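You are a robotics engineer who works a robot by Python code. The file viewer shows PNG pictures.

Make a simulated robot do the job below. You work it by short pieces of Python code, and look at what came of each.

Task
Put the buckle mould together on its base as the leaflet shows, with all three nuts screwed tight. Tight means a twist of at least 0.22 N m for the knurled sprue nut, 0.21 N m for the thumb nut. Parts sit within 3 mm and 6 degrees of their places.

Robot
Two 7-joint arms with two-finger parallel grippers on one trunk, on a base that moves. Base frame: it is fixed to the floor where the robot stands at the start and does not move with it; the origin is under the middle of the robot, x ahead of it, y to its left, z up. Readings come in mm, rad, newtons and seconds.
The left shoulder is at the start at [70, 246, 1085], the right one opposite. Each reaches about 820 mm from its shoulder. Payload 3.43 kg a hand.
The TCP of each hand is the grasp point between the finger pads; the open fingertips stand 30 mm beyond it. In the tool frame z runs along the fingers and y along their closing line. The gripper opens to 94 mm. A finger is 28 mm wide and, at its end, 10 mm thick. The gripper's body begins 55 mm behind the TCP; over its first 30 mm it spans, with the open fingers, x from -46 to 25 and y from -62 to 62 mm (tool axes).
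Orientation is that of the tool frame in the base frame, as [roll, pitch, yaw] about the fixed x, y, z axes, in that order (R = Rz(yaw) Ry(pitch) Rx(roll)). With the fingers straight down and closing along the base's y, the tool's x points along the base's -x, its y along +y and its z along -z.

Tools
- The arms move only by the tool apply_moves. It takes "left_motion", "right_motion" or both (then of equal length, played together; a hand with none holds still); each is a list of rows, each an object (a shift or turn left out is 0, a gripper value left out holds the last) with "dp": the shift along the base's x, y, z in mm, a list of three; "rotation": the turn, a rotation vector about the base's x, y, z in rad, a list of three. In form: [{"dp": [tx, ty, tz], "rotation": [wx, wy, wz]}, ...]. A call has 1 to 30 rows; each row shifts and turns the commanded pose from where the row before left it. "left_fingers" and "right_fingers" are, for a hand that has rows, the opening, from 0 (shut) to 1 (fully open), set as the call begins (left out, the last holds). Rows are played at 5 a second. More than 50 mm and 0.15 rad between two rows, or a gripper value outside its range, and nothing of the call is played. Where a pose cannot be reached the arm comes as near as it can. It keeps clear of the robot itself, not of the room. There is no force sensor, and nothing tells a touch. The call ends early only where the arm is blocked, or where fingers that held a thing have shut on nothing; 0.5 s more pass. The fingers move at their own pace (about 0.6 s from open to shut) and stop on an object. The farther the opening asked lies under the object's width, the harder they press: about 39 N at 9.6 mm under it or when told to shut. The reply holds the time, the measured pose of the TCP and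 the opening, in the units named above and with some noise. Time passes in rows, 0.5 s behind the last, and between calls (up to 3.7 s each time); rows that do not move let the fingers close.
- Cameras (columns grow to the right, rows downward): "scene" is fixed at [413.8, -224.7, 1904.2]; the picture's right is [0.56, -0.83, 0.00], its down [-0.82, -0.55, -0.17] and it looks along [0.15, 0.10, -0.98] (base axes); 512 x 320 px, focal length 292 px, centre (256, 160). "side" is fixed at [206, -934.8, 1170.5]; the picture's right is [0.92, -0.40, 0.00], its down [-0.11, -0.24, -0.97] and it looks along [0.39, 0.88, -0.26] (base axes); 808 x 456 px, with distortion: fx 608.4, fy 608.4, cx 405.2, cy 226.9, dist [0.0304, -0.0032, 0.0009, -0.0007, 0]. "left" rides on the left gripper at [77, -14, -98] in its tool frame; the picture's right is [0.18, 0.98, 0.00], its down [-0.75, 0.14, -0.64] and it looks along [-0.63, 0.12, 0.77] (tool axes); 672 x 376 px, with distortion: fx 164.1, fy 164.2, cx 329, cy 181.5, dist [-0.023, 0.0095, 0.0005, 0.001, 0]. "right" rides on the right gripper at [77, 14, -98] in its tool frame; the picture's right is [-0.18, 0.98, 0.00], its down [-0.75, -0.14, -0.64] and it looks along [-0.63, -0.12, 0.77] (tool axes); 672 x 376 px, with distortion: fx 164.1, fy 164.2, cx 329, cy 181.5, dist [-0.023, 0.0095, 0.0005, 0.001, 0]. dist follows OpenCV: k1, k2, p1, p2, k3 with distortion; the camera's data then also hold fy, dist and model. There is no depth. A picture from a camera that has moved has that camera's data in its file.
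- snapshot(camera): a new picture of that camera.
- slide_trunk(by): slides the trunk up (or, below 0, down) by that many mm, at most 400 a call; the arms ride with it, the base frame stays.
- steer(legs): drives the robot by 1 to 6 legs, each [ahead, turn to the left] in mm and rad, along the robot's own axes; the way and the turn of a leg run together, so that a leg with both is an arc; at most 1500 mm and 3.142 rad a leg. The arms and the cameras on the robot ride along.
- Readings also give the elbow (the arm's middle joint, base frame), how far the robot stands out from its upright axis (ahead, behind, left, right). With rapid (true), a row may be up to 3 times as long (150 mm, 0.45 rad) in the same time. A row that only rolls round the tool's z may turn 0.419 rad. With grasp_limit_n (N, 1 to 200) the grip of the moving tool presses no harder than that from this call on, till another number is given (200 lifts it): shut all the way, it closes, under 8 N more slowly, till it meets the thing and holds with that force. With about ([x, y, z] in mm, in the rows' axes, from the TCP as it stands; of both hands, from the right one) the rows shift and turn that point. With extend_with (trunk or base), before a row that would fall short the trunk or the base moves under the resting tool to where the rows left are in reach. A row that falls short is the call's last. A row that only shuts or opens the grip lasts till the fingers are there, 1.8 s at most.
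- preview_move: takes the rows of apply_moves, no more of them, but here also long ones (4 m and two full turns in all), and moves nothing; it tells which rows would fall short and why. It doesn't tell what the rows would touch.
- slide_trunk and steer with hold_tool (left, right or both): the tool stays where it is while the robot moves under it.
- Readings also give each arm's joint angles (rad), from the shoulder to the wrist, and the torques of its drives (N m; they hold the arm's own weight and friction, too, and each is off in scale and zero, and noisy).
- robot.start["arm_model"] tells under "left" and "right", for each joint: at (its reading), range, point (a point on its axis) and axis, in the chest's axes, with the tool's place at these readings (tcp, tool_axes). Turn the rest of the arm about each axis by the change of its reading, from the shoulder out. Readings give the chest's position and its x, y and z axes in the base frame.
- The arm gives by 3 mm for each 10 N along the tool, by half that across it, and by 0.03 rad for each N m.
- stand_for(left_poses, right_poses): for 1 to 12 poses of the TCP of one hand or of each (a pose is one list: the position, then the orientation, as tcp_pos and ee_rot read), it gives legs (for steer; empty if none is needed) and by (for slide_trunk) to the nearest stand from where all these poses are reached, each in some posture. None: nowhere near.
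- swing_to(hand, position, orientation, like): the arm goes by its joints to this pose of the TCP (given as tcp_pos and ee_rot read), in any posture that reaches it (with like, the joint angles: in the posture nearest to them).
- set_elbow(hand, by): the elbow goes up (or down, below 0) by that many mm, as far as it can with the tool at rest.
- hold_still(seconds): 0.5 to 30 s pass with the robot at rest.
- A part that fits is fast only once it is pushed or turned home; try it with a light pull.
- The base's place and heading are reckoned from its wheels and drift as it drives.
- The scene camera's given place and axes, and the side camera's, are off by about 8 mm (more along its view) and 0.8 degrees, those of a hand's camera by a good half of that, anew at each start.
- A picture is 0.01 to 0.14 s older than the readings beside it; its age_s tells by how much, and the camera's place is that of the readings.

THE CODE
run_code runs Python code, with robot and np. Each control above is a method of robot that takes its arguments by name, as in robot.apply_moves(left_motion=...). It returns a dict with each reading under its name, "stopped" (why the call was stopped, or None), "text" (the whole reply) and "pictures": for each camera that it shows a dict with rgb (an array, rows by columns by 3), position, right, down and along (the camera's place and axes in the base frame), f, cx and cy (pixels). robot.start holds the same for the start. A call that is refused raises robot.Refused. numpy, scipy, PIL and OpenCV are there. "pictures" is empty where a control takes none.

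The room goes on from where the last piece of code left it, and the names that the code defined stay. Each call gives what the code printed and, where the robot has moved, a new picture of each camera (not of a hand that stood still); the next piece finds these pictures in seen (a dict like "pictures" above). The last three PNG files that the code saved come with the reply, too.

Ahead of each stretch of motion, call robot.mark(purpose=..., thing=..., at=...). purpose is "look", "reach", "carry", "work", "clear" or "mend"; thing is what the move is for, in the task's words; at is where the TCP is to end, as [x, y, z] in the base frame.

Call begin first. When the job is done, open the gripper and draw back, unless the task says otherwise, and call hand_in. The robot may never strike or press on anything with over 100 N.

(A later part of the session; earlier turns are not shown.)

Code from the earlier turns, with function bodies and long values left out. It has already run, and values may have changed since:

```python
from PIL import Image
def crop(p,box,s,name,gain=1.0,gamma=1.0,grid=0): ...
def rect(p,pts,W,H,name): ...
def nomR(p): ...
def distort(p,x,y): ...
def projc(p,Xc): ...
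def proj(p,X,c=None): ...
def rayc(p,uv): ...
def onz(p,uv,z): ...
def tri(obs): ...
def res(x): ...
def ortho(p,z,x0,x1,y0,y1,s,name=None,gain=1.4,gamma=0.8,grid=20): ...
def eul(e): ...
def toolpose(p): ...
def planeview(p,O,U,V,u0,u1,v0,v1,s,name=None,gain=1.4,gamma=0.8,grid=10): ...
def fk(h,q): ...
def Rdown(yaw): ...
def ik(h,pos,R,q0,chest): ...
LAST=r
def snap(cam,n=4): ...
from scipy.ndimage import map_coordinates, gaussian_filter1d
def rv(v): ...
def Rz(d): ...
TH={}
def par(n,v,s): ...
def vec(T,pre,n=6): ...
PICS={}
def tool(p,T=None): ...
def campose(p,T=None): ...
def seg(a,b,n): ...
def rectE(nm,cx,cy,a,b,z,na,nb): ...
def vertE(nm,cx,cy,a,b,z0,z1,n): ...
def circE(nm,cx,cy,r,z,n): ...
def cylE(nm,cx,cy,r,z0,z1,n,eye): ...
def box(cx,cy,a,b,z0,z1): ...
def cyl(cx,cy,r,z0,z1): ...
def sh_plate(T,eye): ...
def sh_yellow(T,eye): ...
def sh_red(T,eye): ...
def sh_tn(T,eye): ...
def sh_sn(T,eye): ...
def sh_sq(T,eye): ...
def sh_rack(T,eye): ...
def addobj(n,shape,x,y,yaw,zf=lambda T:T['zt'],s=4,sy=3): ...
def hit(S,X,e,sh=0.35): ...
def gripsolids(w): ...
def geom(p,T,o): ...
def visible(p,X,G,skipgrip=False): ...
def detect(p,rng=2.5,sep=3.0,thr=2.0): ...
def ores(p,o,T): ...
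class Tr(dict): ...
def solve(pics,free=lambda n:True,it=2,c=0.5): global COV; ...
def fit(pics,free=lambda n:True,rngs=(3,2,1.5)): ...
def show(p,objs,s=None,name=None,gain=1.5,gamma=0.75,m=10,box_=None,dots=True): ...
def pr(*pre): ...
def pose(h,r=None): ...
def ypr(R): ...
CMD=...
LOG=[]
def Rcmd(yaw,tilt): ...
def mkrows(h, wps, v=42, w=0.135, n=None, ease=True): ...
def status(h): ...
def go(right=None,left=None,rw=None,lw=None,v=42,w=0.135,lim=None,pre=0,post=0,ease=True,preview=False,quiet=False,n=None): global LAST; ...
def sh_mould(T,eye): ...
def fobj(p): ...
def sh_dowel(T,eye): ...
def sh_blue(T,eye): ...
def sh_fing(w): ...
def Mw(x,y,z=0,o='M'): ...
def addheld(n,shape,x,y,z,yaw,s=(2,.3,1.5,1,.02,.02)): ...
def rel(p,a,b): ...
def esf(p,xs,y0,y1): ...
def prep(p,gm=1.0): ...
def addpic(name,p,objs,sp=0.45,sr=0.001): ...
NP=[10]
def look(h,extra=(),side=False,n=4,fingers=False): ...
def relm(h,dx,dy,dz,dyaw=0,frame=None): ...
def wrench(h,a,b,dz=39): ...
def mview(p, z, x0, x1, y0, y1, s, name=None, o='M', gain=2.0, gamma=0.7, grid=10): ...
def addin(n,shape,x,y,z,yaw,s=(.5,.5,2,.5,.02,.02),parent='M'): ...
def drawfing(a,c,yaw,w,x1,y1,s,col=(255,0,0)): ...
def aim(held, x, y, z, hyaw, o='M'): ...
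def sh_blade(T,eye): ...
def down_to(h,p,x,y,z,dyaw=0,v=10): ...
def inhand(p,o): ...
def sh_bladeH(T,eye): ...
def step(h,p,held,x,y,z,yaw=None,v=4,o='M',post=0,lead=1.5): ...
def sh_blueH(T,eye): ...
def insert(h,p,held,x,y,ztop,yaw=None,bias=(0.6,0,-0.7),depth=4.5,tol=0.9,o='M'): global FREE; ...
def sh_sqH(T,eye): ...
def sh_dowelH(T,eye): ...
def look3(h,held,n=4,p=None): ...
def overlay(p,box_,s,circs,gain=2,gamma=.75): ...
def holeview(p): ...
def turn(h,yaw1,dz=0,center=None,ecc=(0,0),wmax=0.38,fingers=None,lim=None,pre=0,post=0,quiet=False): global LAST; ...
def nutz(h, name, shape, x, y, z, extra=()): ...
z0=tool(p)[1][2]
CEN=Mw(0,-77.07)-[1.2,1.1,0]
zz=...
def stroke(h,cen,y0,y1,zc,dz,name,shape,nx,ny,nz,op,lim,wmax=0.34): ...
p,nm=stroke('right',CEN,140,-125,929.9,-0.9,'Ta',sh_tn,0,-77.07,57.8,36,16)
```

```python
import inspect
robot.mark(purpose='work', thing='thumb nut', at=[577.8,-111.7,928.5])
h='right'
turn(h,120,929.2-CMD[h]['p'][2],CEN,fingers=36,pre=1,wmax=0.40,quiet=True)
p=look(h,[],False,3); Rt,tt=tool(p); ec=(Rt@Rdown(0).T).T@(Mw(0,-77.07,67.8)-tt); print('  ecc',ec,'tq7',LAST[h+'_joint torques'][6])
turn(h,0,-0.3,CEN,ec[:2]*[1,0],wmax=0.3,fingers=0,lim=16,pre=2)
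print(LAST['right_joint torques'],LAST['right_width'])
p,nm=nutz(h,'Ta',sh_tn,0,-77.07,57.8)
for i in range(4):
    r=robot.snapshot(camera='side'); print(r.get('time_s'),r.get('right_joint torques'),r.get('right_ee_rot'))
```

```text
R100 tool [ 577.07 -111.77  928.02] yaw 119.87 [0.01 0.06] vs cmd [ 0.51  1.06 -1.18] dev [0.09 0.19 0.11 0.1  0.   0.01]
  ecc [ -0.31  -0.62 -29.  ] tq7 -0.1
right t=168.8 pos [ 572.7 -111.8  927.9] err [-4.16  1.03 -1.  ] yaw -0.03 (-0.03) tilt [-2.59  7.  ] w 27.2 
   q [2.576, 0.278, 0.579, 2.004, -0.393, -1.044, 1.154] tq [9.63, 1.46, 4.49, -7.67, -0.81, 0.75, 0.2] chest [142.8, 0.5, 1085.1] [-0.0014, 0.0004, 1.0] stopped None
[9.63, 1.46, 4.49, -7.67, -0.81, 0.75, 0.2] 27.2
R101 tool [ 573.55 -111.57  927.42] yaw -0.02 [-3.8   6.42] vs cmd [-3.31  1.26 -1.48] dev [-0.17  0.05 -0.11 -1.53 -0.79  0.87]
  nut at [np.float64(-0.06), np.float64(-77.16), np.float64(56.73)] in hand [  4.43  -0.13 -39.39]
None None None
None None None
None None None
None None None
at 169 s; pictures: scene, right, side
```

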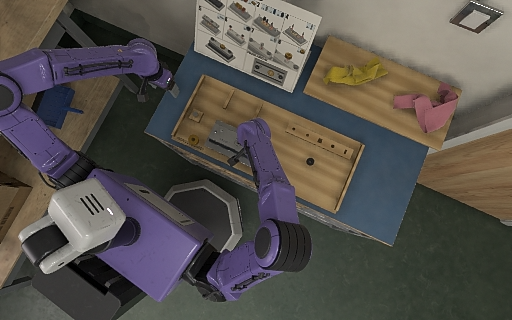

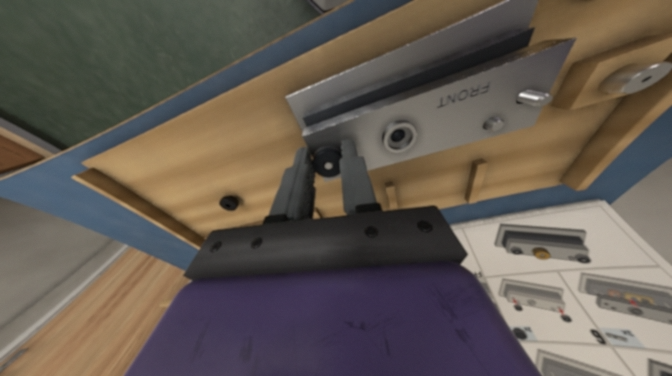

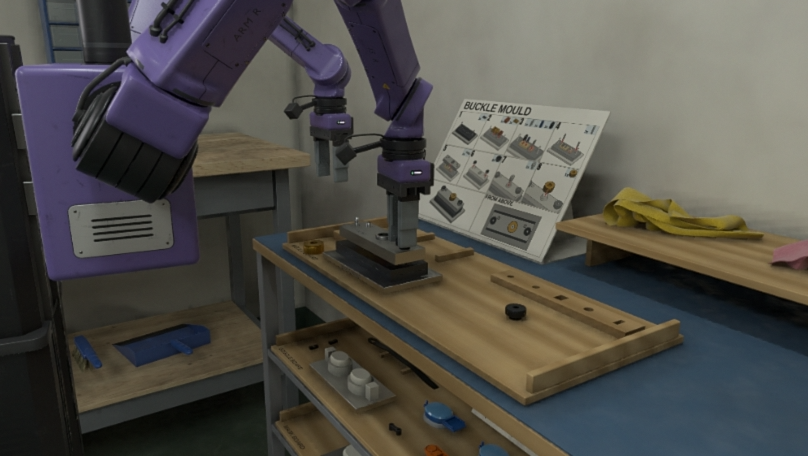

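```python
a=show(p['side'],[],name='s1.png',box_=(310,190,460,300),gain=1.6,s=9,dots=False)
a=show(p['side'],[],name='s2.png',box_=(310,190,460,300),gain=1.6,s=9,dots=True)
a=show(p,[],name='s3.png',box_=(270,0,600,210),gain=1.4,s=4.2,dots=True)
for c,l in LOG[-16:]:
    print(round(l['time_s'],1),c['right']['p'],round(c['right']['yaw']),np.array(l['right_tcp_pos'])-c['right']['p'],l['right_width'],l['right_joint torques'],l['chest position'])
```

```text
122.4 [ 576.85 -113.33  939.96] 205 [-0.25  0.03  0.04] 27.2 [9.22, 0.07, 7.73, -4.39, -0.07, -0.07, -0.02] [144.1, 0.2, 1085.3]
123.1 [ 576.8  -113.04  934.96] 205 [ 0.2   1.24 -1.06] 27.2 [8.9, 0.51, 6.57, -4.62, -0.42, -0.38, -0.06] [143.8, 0.6, 1085.3]
123.7 [ 576.8  -113.04  929.96] 205 [0.1  0.64 3.64] 27.2 [7.3, -0.45, 5.36, -3.6, -0.36, -0.19, -0.03] [143.2, 0.2, 1085.0]
126.3 [ 577.35 -112.05  929.36] 45 [-0.25  0.35  0.04] 27.1 [6.65, 3.29, -0.13, -4.36, -0.01, 0.03, 0.05] [143.5, -0.0, 1085.4]
128.8 [ 577.12 -112.67  928.16] -105 [ 0.48 -0.03  2.04] 27.0 [6.97, 3.21, 0.22, -4.5, 0.25, 0.16, 0.05] [143.5, 0.2, 1085.4]
132.8 [ 577.15 -112.33  930.16] 190 [ 0.85  0.93 -2.06] 36.2 [10.19, -0.82, 11.56, -2.35, 0.11, -0.13, -0.06] [144.0, -0.5, 1084.6]
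133.8 [ 577.15 -112.33  930.16] 190 [ 0.85  1.23 -2.06] 27.2 [10.05, -0.83, 10.53, -2.08, 0.26, -0.3, 0.01] [144.2, -0.1, 1084.6]
137.7 [ 577.15 -112.33  928.86] -120 [ 1.35  1.33 -0.86] 27.1 [7.85, 4.13, -1.43, -5.02, -0.06, -0.51, -0.04] [144.2, 0.0, 1084.5]
141.5 [ 576.55 -112.83  930.2 ] 185 [ 0.85  0.33 -1.4 ] 36.0 [9.94, -0.18, 11.61, -2.61, -0.02, 0.07, -0.05] [143.9, -0.3, 1085.1]
146.0 [ 576.55 -112.83  929.1 ] -125 [ 0.05  1.23 -2.  ] 27.3 [7.56, 3.97, -1.18, -4.69, -0.01, -0.51, 0.05] [144.3, -0.1, 1084.6]
150.0 [ 576.55 -112.83  930.2 ] 185 [ 1.15  1.33 -1.1 ] 36.5 [10.04, -0.2, 11.71, -2.79, 0.09, -0.07, 0.01] [144.0, -0.4, 1084.6]
154.7 [ 576.55 -112.83  929.1 ] -125 [ 2.75  2.93 -0.8 ] 27.1 [8.7, 3.87, -3.89, -4.18, -0.7, -0.99, 0.04] [143.8, 0.3, 1086.3]
158.3 [ 576.55 -112.83  929.9 ] 140 [ 1.25  0.03 -1.2 ] 36.1 [9.77, 0.26, 10.75, -3.61, -0.06, 0.05, -0.04] [144.4, 0.2, 1085.2]
162.4 [ 576.85 -112.41  929.  ] -125 [ 1.25  1.81 -0.5 ] 27.0 [7.74, 3.62, -3.04, -4.15, -0.5, -0.54, 0.04] [144.5, 0.7, 1085.5]
165.7 [ 576.55 -112.83  929.2 ] 120 [-0.25  0.33 -1.1 ] 36.0 [9.63, -0.29, 9.21, -2.64, 0.11, 0.26, -0.1] [144.3, 0.2, 1085.9]
168.8 [ 576.86 -112.83  928.9 ] 0 [-4.16  1.03 -1.  ] 27.2 [9.63, 1.46, 4.49, -7.67, -0.81, 0.75, 0.2] [142.8, 0.5, 1085.1]
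at 169 s; pictures: s1.png, s2.png, s3.png
```

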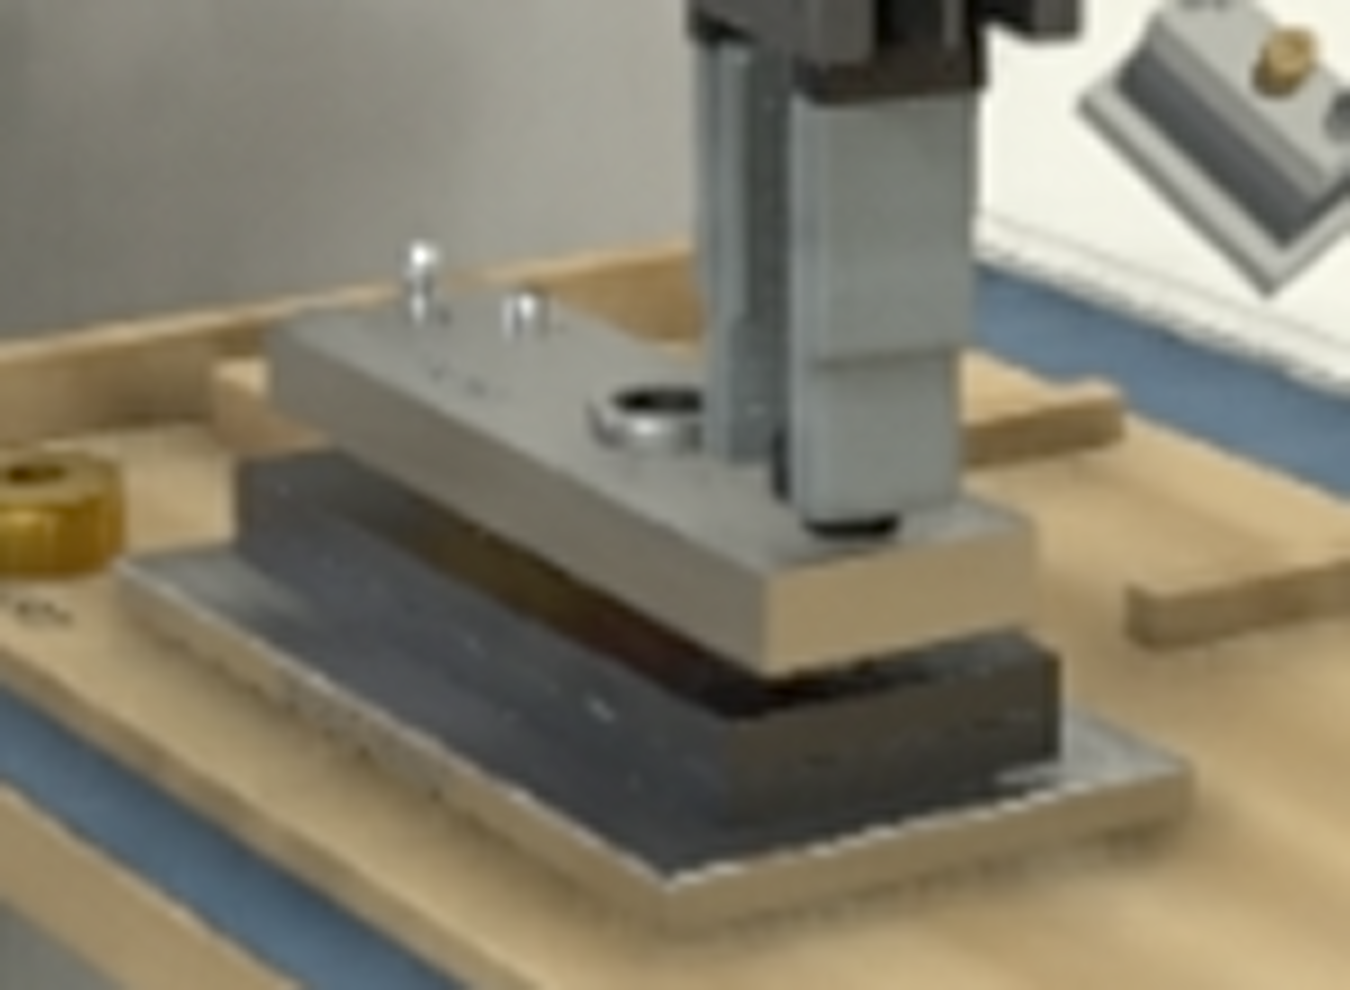

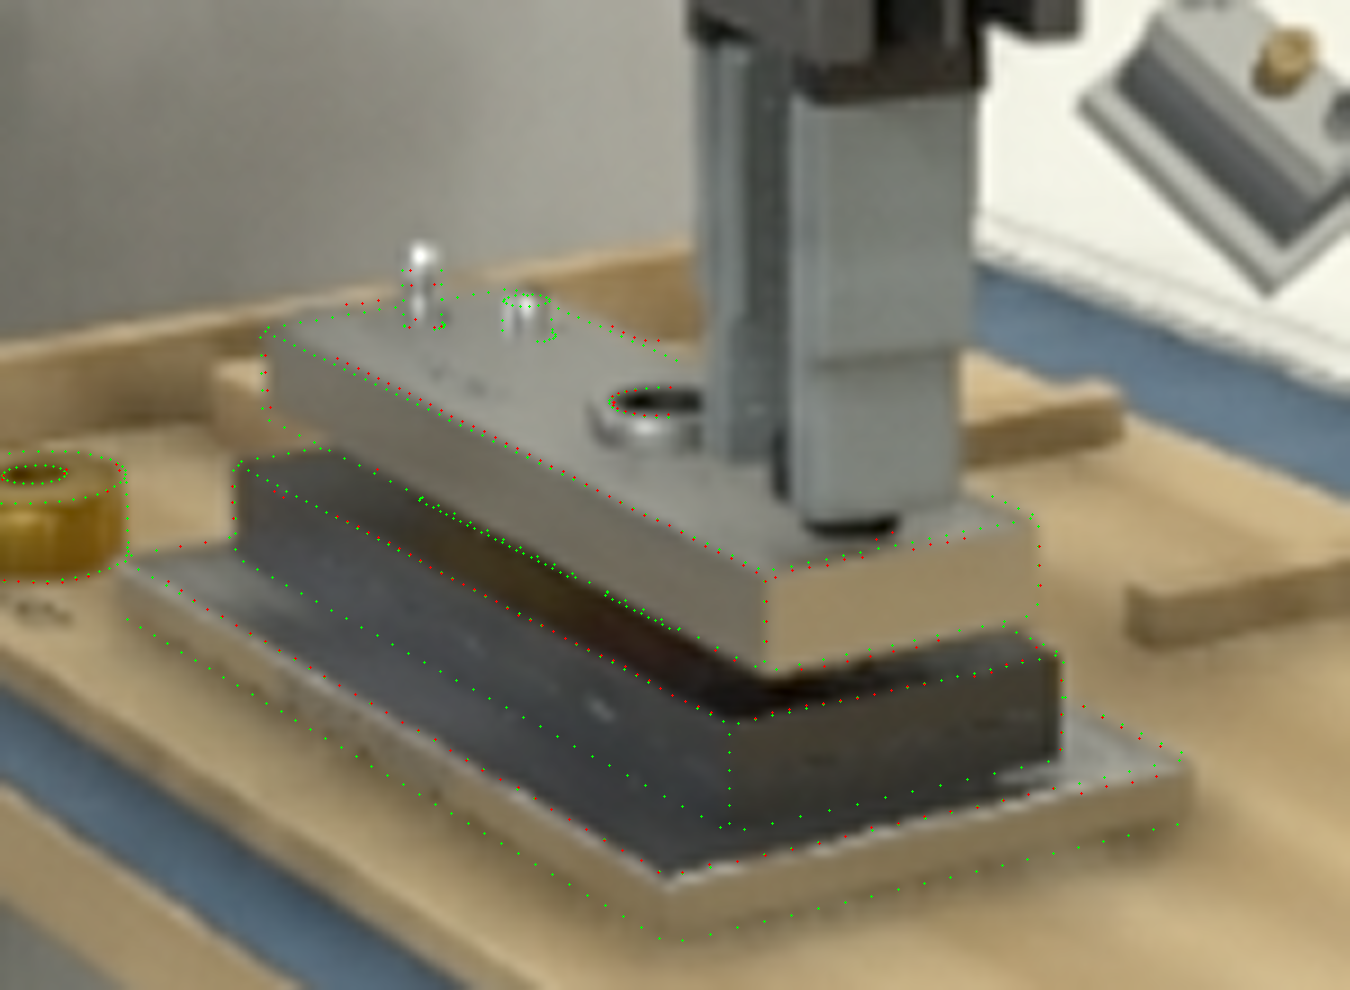

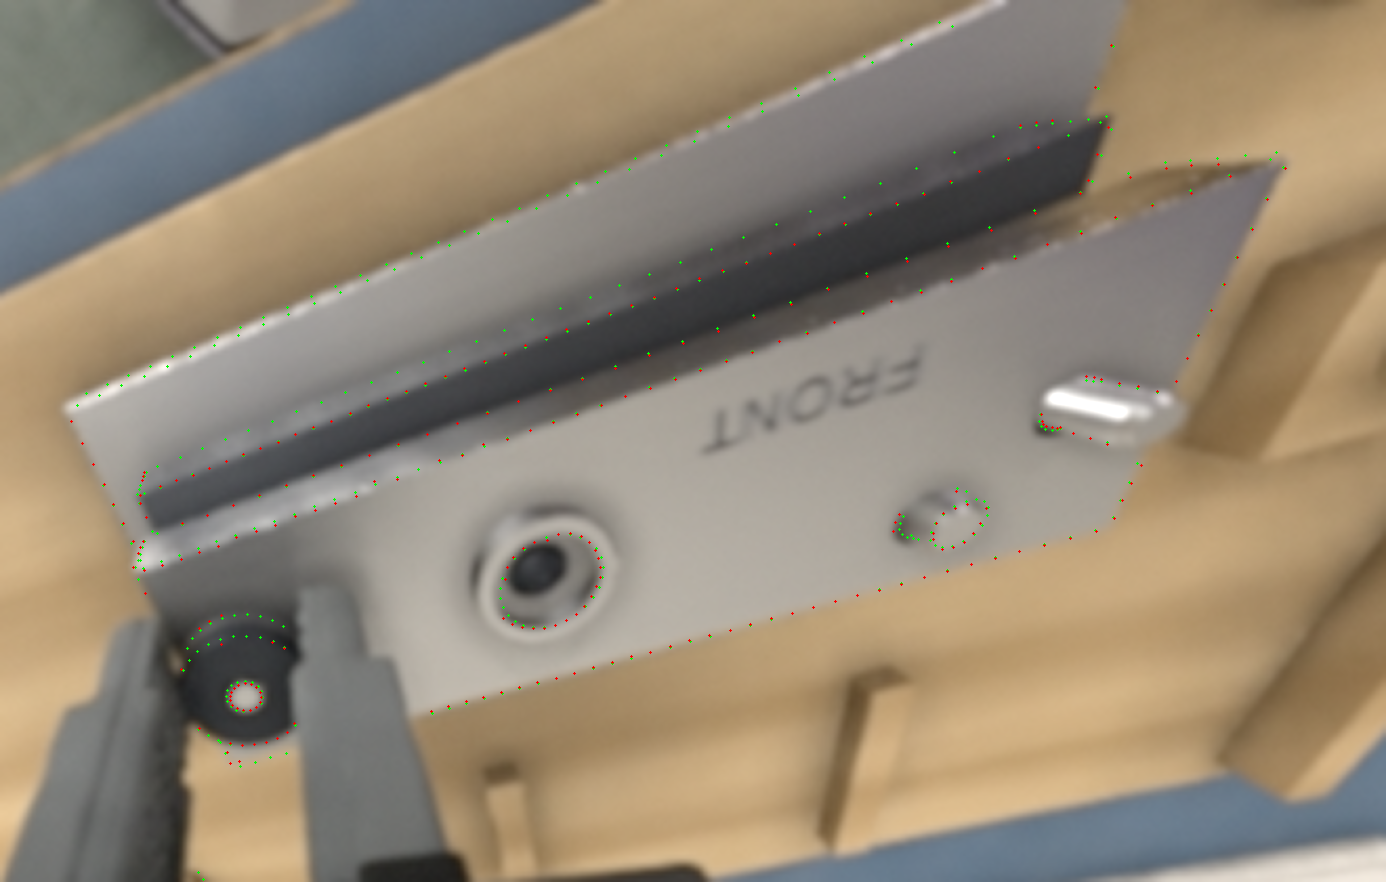

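```python
robot.mark(purpose='work', thing='thumb nut', at=[577.8,-111.7,928.0])
turn(h,20,0.1,np.array([577.6,-112.4]),fingers=33,pre=1,quiet=False); FREE=LAST
p=look(h,[],False,3); Rt,tt=tool(p); ec=(Rt@Rdown(0).T).T@(Mw(0,-77.07,67.8)-tt); print('  ecc',ec)
```

```text
right t=170.3 pos [ 578.  -111.9  926.7] err [ 0.4  0.5 -2.3] yaw 19.74 (-0.26) tilt [ 3.79 -2.89] w 32.7 
   q [2.522, 0.354, 0.642, 2.0, -0.49, -1.1, 0.901] tq [8.22, 0.76, 6.12, -3.49, 0.1, -0.23, -0.12] chest [142.5, 0.1, 1084.9] [0.0001, 0.0001, 1.0] stopped None
R102 tool [ 578.24 -111.4   927.79] yaw 19.67 [ 3.73 -1.92] vs cmd [ 0.64  1.   -1.21] dev [-0.21  0.36  0.06 -0.32  0.19  0.01]
  ecc [ -0.66  -0.24 -28.76]
at 170 s; pictures: scene, right, side
```

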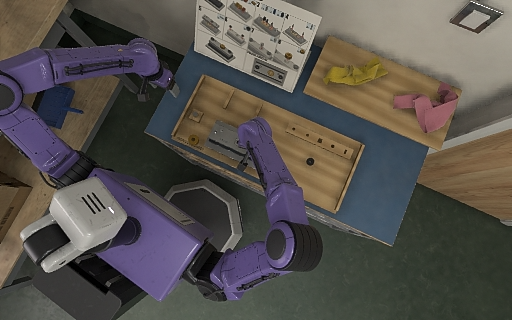

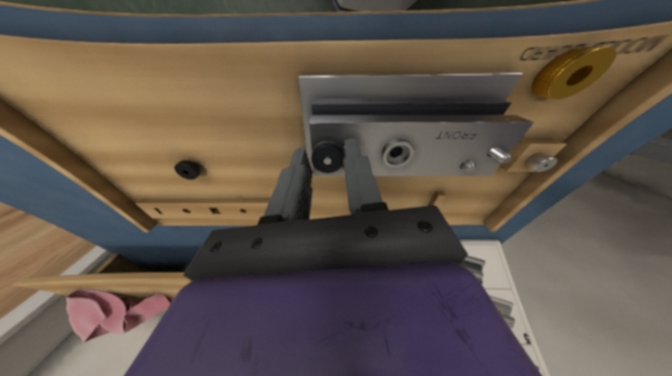

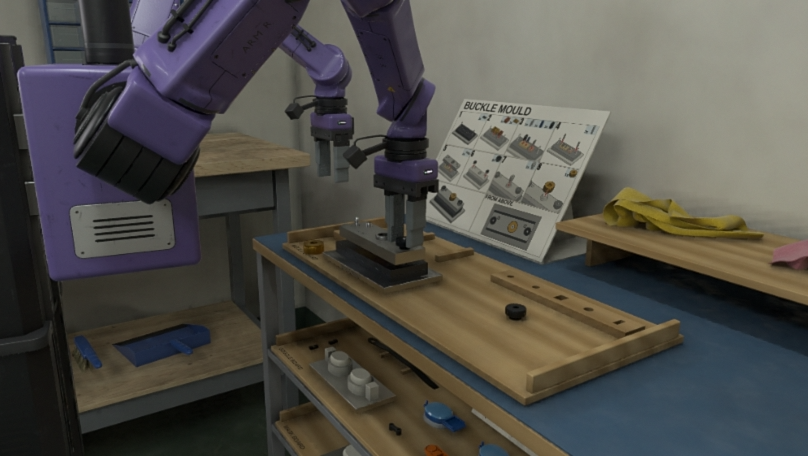

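```python
turn(h,8,0,None,fingers=0,lim=32,pre=3,wmax=0.1)
tq=[LAST[h+'_joint torques'][6]]
while tq[-1]<0.36 and len(tq)<3:
    turn(h,CMD[h]['yaw']-12,0,None,wmax=0.11); tq.append(LAST[h+'_joint torques'][6])
print(tq)
p,nm=nutz(h,'Ta',sh_tn,0,-77.07,57.6)
```

```text
right t=172.4 pos [ 577.9 -112.1  928.5] err [ 0.3  0.3 -0.5] yaw 7.71 (-0.29) tilt [7.39 2.01] w 26.7 
   q [2.559, 0.309, 0.6, 2.002, -0.429, -1.058, 1.044] tq [8.6, 0.12, 5.43, -4.55, 0.08, 0.29, 0.05] chest [142.1, -0.1, 1084.9] [-0.0003, 0.0, 1.0] stopped None
right t=173.2 pos [ 577.9 -111.9  928.4] err [ 0.3  0.5 -0.6] yaw -4.16 (-0.16) tilt [3.66 0.74] w 26.7 
   q [2.581, 0.271, 0.572, 2.0, -0.389, -1.03, 1.208] tq [8.55, 0.65, 5.41, -5.11, 0.1, 0.59, 0.11] chest [142.8, 0.0, 1085.0] [-0.0005, -0.0001, 1.0] stopped None
right t=173.9 pos [ 577.9 -111.9  928.4] err [ 0.3  0.5 -0.6] yaw -16.08 (-0.08) tilt [ 4.69 -0.31] w 26.7 
   q [2.615, 0.218, 0.534, 2.0, -0.321, -0.991, 1.349] tq [8.39, 0.97, 4.84, -5.37, 0.09, 0.67, 0.05] chest [142.8, 0.0, 1085.0] [-0.0006, -0.0002, 1.0] stopped None
[0.05, 0.11, 0.05]
R103 tool [ 577.24 -111.65  927.65] yaw -16.00 [2.47 0.19] vs cmd [-0.36  0.75 -1.35] dev [-0.63  0.47 -0.17 -1.32 -0.79  1.81]
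  nut at [np.float64(0.08), np.float64(-77.07), np.float64(56.37)] in hand [  0.64  -0.05 -39.95]
at 174 s; pictures: scene, right, side
```

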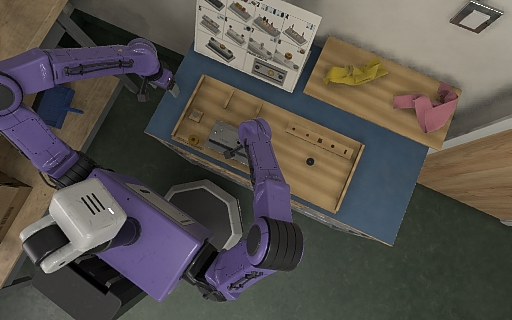

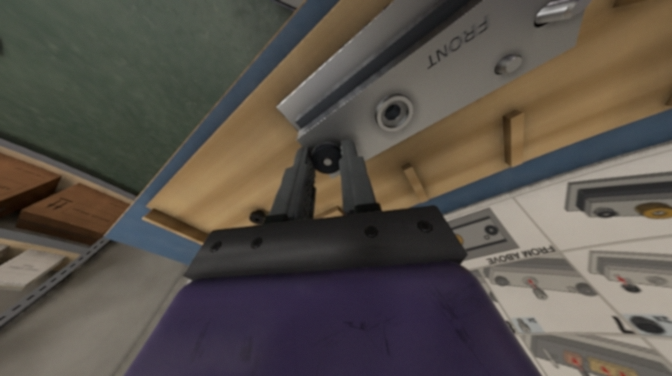

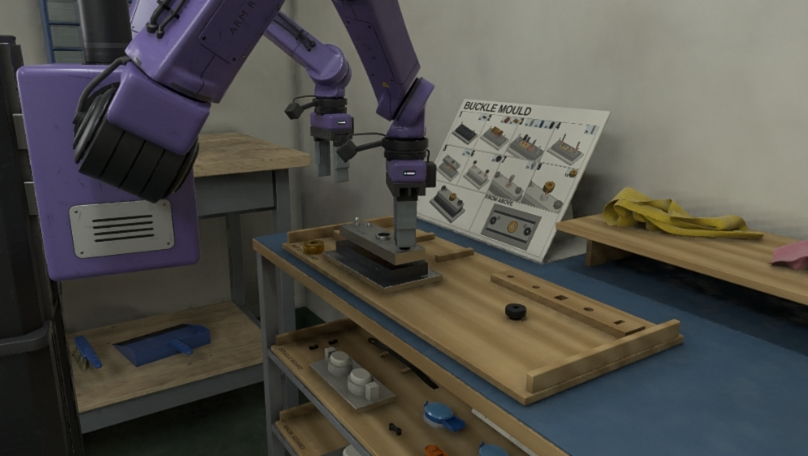

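```python
tq=[0]
while tq[-1]<0.36 and CMD[h]['yaw']>-115:
    turn(h,CMD[h]['yaw']-(28 if tq[-1]<0.17 else 12),0,None,wmax=0.17); tq.append(LAST[h+'_joint torques'][6])
print(tq)
p,nm=nutz(h,'Ta',sh_tn,0,-77.07,57.6)
a=show(p['side'],[],name='s1.png',box_=(360,215,450,280),gain=1.6,s=14,dots=False)
a=show(p,[],name='s3.png',box_=(280,110,400,200),gain=1.8,s=10,dots=False)
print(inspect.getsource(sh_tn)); pr(['D1m','D2m','tn_','dw_','dow'])
```

```text
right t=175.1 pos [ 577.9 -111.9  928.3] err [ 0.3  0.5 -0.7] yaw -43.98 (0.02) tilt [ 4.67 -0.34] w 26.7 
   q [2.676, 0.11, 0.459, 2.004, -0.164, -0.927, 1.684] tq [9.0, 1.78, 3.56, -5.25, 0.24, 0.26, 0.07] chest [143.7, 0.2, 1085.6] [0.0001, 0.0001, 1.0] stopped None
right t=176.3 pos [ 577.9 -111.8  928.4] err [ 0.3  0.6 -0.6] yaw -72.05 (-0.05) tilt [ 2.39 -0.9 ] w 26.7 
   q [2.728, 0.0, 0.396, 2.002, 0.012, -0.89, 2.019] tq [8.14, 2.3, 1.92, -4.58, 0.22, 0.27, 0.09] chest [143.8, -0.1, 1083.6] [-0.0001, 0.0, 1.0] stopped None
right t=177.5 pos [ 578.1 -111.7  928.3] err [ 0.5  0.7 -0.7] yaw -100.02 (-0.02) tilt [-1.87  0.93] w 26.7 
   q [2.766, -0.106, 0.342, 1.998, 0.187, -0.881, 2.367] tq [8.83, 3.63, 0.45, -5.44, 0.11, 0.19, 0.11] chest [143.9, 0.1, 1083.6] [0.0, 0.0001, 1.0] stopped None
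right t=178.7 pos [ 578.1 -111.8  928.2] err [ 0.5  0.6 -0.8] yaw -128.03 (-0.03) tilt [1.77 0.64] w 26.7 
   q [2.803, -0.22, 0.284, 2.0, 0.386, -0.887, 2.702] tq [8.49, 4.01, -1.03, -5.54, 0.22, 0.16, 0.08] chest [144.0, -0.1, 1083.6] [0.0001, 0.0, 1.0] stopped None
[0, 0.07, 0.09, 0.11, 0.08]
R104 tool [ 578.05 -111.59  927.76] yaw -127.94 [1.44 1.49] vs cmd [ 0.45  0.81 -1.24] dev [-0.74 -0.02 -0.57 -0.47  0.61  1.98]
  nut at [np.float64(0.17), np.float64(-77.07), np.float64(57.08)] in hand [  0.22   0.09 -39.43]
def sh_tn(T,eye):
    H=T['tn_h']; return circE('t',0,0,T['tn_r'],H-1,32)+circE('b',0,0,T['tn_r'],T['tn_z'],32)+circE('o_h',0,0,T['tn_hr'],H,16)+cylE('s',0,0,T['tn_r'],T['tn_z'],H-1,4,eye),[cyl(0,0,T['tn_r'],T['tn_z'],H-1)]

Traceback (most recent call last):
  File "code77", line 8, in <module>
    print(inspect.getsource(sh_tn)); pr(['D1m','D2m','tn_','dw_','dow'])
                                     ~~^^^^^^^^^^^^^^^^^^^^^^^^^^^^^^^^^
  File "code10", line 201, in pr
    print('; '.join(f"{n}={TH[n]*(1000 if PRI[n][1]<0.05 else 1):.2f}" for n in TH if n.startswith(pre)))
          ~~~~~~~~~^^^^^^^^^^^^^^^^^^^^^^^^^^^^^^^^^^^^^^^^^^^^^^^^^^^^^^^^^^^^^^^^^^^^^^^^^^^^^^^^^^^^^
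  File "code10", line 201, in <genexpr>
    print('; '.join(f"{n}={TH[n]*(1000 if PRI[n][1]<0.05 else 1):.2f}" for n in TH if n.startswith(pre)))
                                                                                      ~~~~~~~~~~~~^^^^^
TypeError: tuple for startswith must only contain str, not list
at 179 s; pictures: scene, right, side, s1.png, s3.png
```

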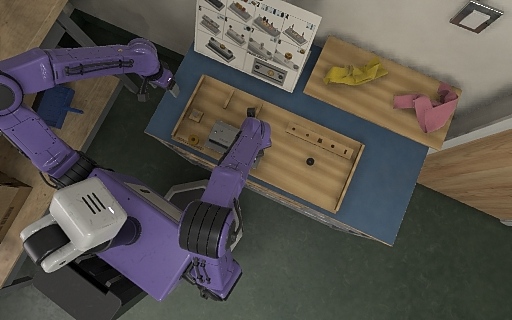

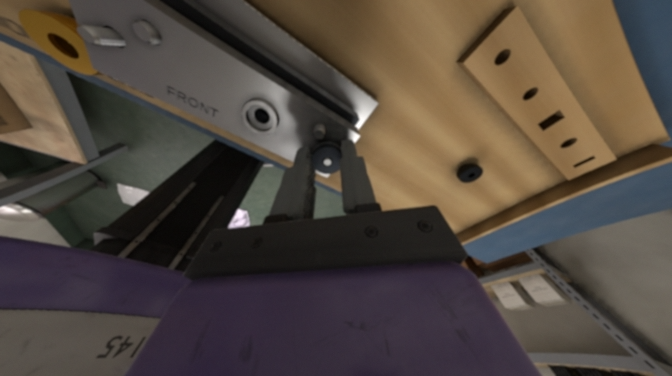

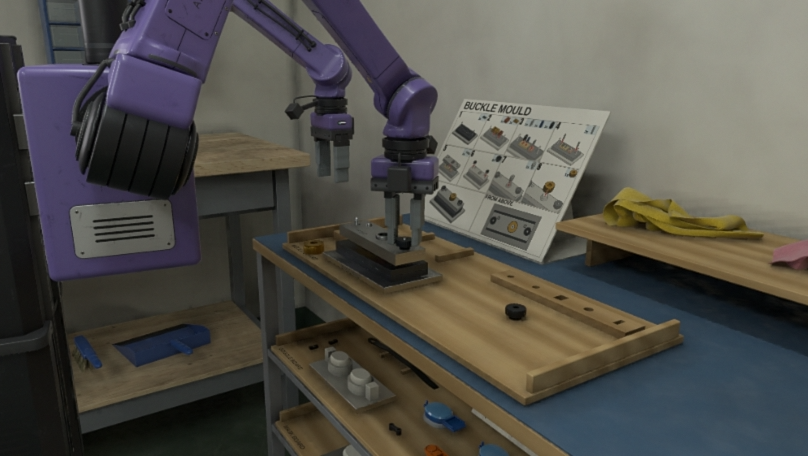

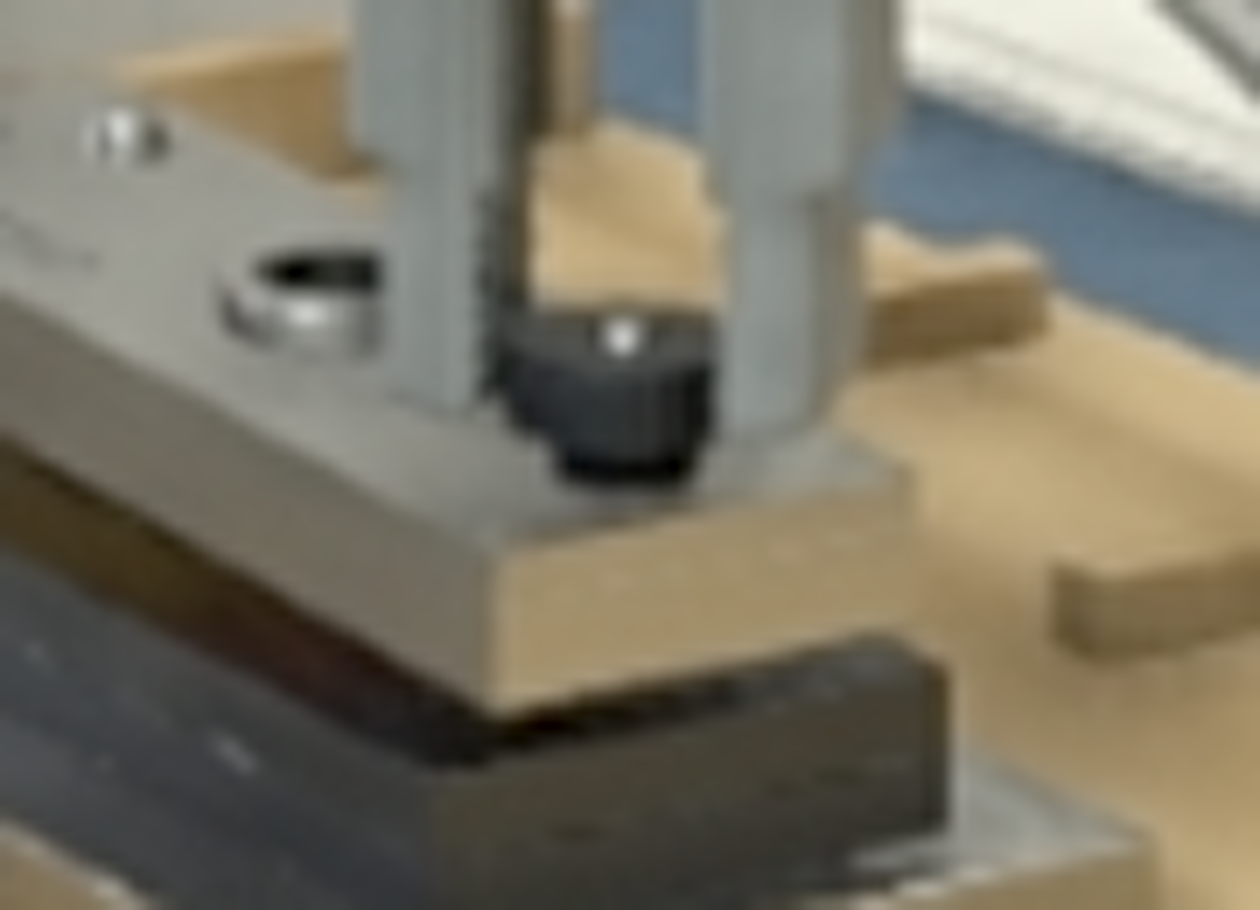

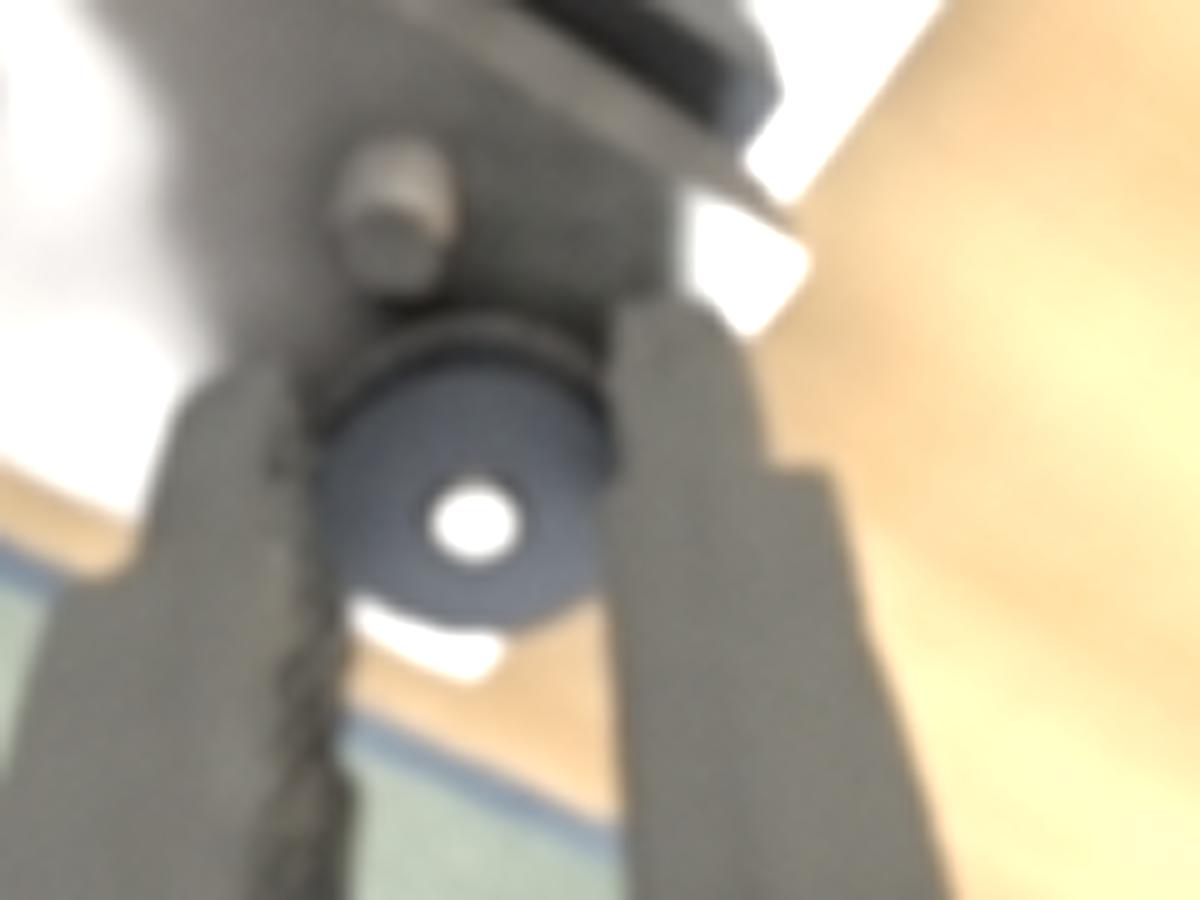

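```python
pr(('D1m','D2m','tn_','dw_','dow','Pm.','tp_','T2.','st'))
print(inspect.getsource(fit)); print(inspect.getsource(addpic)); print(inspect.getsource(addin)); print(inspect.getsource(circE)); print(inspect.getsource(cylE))
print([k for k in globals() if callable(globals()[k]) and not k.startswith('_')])
print([k for k in TH if k.startswith('Ta') and k.endswith('.z')], [round(TH[k],2) for k in TH if k.startswith('Ta') and k.endswith('.z')])
```

```text
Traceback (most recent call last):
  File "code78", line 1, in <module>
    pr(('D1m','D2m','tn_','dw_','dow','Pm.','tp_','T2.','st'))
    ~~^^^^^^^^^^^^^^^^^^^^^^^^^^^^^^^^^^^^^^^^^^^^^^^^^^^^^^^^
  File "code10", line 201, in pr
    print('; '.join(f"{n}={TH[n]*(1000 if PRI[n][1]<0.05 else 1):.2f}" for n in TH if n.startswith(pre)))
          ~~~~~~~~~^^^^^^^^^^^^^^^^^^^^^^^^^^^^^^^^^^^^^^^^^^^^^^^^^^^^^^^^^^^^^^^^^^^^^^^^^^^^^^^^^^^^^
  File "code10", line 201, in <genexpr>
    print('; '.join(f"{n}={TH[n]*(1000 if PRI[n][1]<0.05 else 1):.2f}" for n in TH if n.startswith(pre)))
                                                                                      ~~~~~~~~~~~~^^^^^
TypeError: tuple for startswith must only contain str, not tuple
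at 179 s; pictures: none, as the robot has not moved
```

```python
pr('D1m','D2m','tn_','dw_','dow','Pm.','tp_','T2.','st','m_')
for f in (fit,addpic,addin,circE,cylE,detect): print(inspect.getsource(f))
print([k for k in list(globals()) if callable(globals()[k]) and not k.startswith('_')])
print([k for k in TH if k.startswith('Ta') and k.endswith('.z')], [round(TH[k],2) for k in TH if k.startswith('Ta') and k.endswith('.z')])
```

```text
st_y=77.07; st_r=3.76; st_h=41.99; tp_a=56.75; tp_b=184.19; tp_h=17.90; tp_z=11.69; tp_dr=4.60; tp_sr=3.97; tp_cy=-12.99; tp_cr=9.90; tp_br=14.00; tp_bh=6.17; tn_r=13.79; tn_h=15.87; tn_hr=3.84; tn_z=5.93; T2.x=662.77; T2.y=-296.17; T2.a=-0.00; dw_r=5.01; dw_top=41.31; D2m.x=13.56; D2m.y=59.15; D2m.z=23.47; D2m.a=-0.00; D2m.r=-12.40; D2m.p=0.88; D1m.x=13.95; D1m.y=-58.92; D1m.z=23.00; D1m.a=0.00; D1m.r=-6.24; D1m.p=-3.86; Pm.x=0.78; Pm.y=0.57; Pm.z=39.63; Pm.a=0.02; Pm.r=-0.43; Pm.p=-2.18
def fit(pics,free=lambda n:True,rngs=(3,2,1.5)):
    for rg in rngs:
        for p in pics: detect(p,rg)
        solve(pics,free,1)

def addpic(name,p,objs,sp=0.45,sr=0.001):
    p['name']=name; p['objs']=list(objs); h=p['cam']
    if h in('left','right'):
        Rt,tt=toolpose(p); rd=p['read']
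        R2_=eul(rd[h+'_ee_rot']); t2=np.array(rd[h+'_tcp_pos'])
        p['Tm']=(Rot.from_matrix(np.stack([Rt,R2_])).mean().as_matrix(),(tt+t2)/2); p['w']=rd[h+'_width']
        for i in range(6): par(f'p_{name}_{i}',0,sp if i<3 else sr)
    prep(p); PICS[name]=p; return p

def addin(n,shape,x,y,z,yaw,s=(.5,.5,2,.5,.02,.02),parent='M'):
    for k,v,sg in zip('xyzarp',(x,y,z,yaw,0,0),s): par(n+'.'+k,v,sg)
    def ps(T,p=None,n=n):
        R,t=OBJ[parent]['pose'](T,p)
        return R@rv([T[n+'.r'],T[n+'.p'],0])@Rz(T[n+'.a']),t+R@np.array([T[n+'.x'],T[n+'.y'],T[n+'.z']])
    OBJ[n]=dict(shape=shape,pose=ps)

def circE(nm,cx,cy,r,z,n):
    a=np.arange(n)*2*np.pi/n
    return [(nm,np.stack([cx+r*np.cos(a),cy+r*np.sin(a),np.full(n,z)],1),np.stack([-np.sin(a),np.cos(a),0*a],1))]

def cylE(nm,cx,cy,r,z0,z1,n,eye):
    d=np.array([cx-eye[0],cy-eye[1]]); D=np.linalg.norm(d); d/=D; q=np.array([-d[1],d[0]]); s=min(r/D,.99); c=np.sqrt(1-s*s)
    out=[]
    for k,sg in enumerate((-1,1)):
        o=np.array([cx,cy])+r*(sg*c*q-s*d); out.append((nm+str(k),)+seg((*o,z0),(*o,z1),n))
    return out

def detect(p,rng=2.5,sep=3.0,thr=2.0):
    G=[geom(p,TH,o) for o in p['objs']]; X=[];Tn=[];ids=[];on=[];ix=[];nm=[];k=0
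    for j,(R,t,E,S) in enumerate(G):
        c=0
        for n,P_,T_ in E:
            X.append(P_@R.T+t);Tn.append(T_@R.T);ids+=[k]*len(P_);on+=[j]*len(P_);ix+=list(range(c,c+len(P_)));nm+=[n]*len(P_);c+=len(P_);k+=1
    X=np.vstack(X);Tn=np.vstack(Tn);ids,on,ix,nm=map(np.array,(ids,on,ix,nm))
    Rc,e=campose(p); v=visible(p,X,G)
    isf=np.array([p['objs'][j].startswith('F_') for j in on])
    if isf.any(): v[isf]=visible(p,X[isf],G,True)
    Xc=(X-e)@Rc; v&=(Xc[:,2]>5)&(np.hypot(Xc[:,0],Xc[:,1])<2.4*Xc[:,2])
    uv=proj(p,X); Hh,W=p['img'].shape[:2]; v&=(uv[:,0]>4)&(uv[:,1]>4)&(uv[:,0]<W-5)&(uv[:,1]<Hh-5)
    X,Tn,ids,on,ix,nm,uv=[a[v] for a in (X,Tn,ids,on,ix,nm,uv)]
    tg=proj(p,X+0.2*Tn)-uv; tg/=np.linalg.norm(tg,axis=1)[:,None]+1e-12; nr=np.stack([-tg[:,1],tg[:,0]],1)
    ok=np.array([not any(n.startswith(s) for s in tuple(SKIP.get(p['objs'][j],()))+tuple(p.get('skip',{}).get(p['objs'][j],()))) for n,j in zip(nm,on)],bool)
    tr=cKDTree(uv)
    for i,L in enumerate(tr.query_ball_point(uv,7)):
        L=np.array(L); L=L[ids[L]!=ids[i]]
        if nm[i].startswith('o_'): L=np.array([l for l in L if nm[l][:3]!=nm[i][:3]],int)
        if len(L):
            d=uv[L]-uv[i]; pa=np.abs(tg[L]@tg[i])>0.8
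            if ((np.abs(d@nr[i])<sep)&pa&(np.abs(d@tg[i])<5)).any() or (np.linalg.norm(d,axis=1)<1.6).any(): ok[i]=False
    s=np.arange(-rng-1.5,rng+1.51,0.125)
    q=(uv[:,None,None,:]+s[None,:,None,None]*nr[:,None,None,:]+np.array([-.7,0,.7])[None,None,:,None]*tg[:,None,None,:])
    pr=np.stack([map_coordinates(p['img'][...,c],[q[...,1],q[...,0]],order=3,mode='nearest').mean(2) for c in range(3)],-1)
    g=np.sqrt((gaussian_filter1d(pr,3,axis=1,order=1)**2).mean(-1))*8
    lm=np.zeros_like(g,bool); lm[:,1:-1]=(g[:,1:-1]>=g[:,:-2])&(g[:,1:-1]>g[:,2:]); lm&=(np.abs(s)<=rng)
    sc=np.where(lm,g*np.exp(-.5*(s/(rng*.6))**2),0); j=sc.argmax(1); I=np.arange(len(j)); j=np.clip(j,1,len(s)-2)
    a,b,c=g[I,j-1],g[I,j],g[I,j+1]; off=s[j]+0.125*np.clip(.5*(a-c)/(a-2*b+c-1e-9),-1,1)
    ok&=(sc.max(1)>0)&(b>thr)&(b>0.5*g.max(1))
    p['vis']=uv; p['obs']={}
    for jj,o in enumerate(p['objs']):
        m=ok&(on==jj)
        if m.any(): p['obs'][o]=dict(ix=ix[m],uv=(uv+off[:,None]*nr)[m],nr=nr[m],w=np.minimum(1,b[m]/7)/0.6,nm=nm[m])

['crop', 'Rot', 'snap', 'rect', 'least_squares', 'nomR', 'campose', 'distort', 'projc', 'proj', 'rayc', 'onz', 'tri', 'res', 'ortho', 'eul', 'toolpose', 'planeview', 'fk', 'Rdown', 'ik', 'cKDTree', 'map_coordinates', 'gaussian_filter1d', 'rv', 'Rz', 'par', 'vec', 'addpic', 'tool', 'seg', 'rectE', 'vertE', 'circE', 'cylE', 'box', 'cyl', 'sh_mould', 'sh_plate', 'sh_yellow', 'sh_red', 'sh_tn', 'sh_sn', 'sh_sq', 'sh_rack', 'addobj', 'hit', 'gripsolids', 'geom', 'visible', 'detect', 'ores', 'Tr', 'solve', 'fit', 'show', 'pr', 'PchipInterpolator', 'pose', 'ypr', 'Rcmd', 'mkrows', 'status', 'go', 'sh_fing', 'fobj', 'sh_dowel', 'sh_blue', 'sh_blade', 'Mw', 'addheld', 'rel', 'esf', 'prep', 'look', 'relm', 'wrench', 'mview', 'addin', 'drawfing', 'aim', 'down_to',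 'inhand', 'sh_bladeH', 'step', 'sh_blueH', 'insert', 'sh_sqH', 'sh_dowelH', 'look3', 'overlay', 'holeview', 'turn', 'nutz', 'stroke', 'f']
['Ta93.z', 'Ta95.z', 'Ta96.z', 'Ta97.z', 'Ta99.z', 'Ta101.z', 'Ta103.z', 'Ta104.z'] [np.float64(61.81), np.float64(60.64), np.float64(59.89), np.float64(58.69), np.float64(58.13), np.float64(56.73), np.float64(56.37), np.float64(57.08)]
at 179 s; pictures: none, as the robot has not moved
```

```python
par('tn_cr',7.5,2)
def sh_tn2(T,eye):
    H=T['tn_h']; return circE('t',0,0,T['tn_r'],H-1,32)+circE('b',0,0,T['tn_r'],T['tn_z'],32)+cylE('s',0,0,T['tn_r'],T['tn_z'],H-1,4,eye)+circE('c',0,0,T['tn_cr'],0,24)+cylE('cs',0,0,T['tn_cr'],0,T['tn_z'],3,eye),[cyl(0,0,T['tn_r'],T['tn_z'],H-1),cyl(0,0,T['tn_cr'],0,T['tn_z'])]
def vprof(d,c,rad,z0,z1,lat=(-2,0,2)):
    Rc,e=campose(d); u=e[:2]-c[:2]; u/=np.linalg.norm(u); q=np.array([-u[1],u[0]]); zs=np.arange(z0,z1,.05); out=0
    for l in lat:
        xy=c[:2]+u*np.sign(rad)*np.sqrt(rad**2-l*l)+q*l
        uv=proj(d,np.c_[np.tile(xy,(len(zs),1)),c[2]+zs]); out=out+map_coordinates(d['img'].mean(2),[uv[:,1],uv[:,0]],order=3)
    g=np.abs(gaussian_filter1d(out,8,order=1)); return round(zs[g.argmax()],2)
ims=[]
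for k in [k for k in PICS if k.startswith('D') and k[1:].isdigit() and int(k[1:])>=93]:
    d=PICS[k]; c=Mw(0,-77.07,0)
    print(k,round(ypr(tool(d['hand'])[0])[0]),'collar',vprof(d,c,7.5,54,66),'top back',vprof(d,c,-13.3,70,82,(-7,-6,6)), 'T2 top back',vprof(d,np.array([TH['T2.x'],TH['T2.y'],TH['zt']]),-13.3,10,22,(-7,-6,6)),'T2 collar',vprof(d,np.array([TH['T2.x'],TH['T2.y'],TH['zt']]),7.5,-4,4))
    ims.append(crop(d,(385,225,425,262),9,None,1.5,.8))
ims.append(crop(d,(495,292,535,329),9,None,1.5,.8))
while len(ims)%4: ims.append(ims[0]*0)
Image.fromarray(np.vstack([np.hstack(ims[i:i+4]) for i in range(0,len(ims),4)])).save('s1.png')
```

```text
D93 -170 collar 60.9 top back 77.65 T2 top back 15.6 T2 collar -0.65
D95 -120 collar 60.45 top back 77.05 T2 top back 15.6 T2 collar -0.75
D96 -125 collar 59.9 top back 75.6 T2 top back 15.6 T2 collar -0.7
D97 -125 collar 58.6 top back 74.25 T2 top back 15.6 T2 collar -0.7
D99 -125 collar 57.0 top back 73.8 T2 top back 15.6 T2 collar -0.75
D101 0 collar 60.4 top back 80.9 T2 top back 15.6 T2 collar -0.8
D103 -16 collar 61.25 top back 81.1 T2 top back 15.6 T2 collar -0.7
D104 -128 collar 56.95 top back 72.55 T2 top back 15.6 T2 collar -0.8
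at 179 s; pictures: s1.png
```

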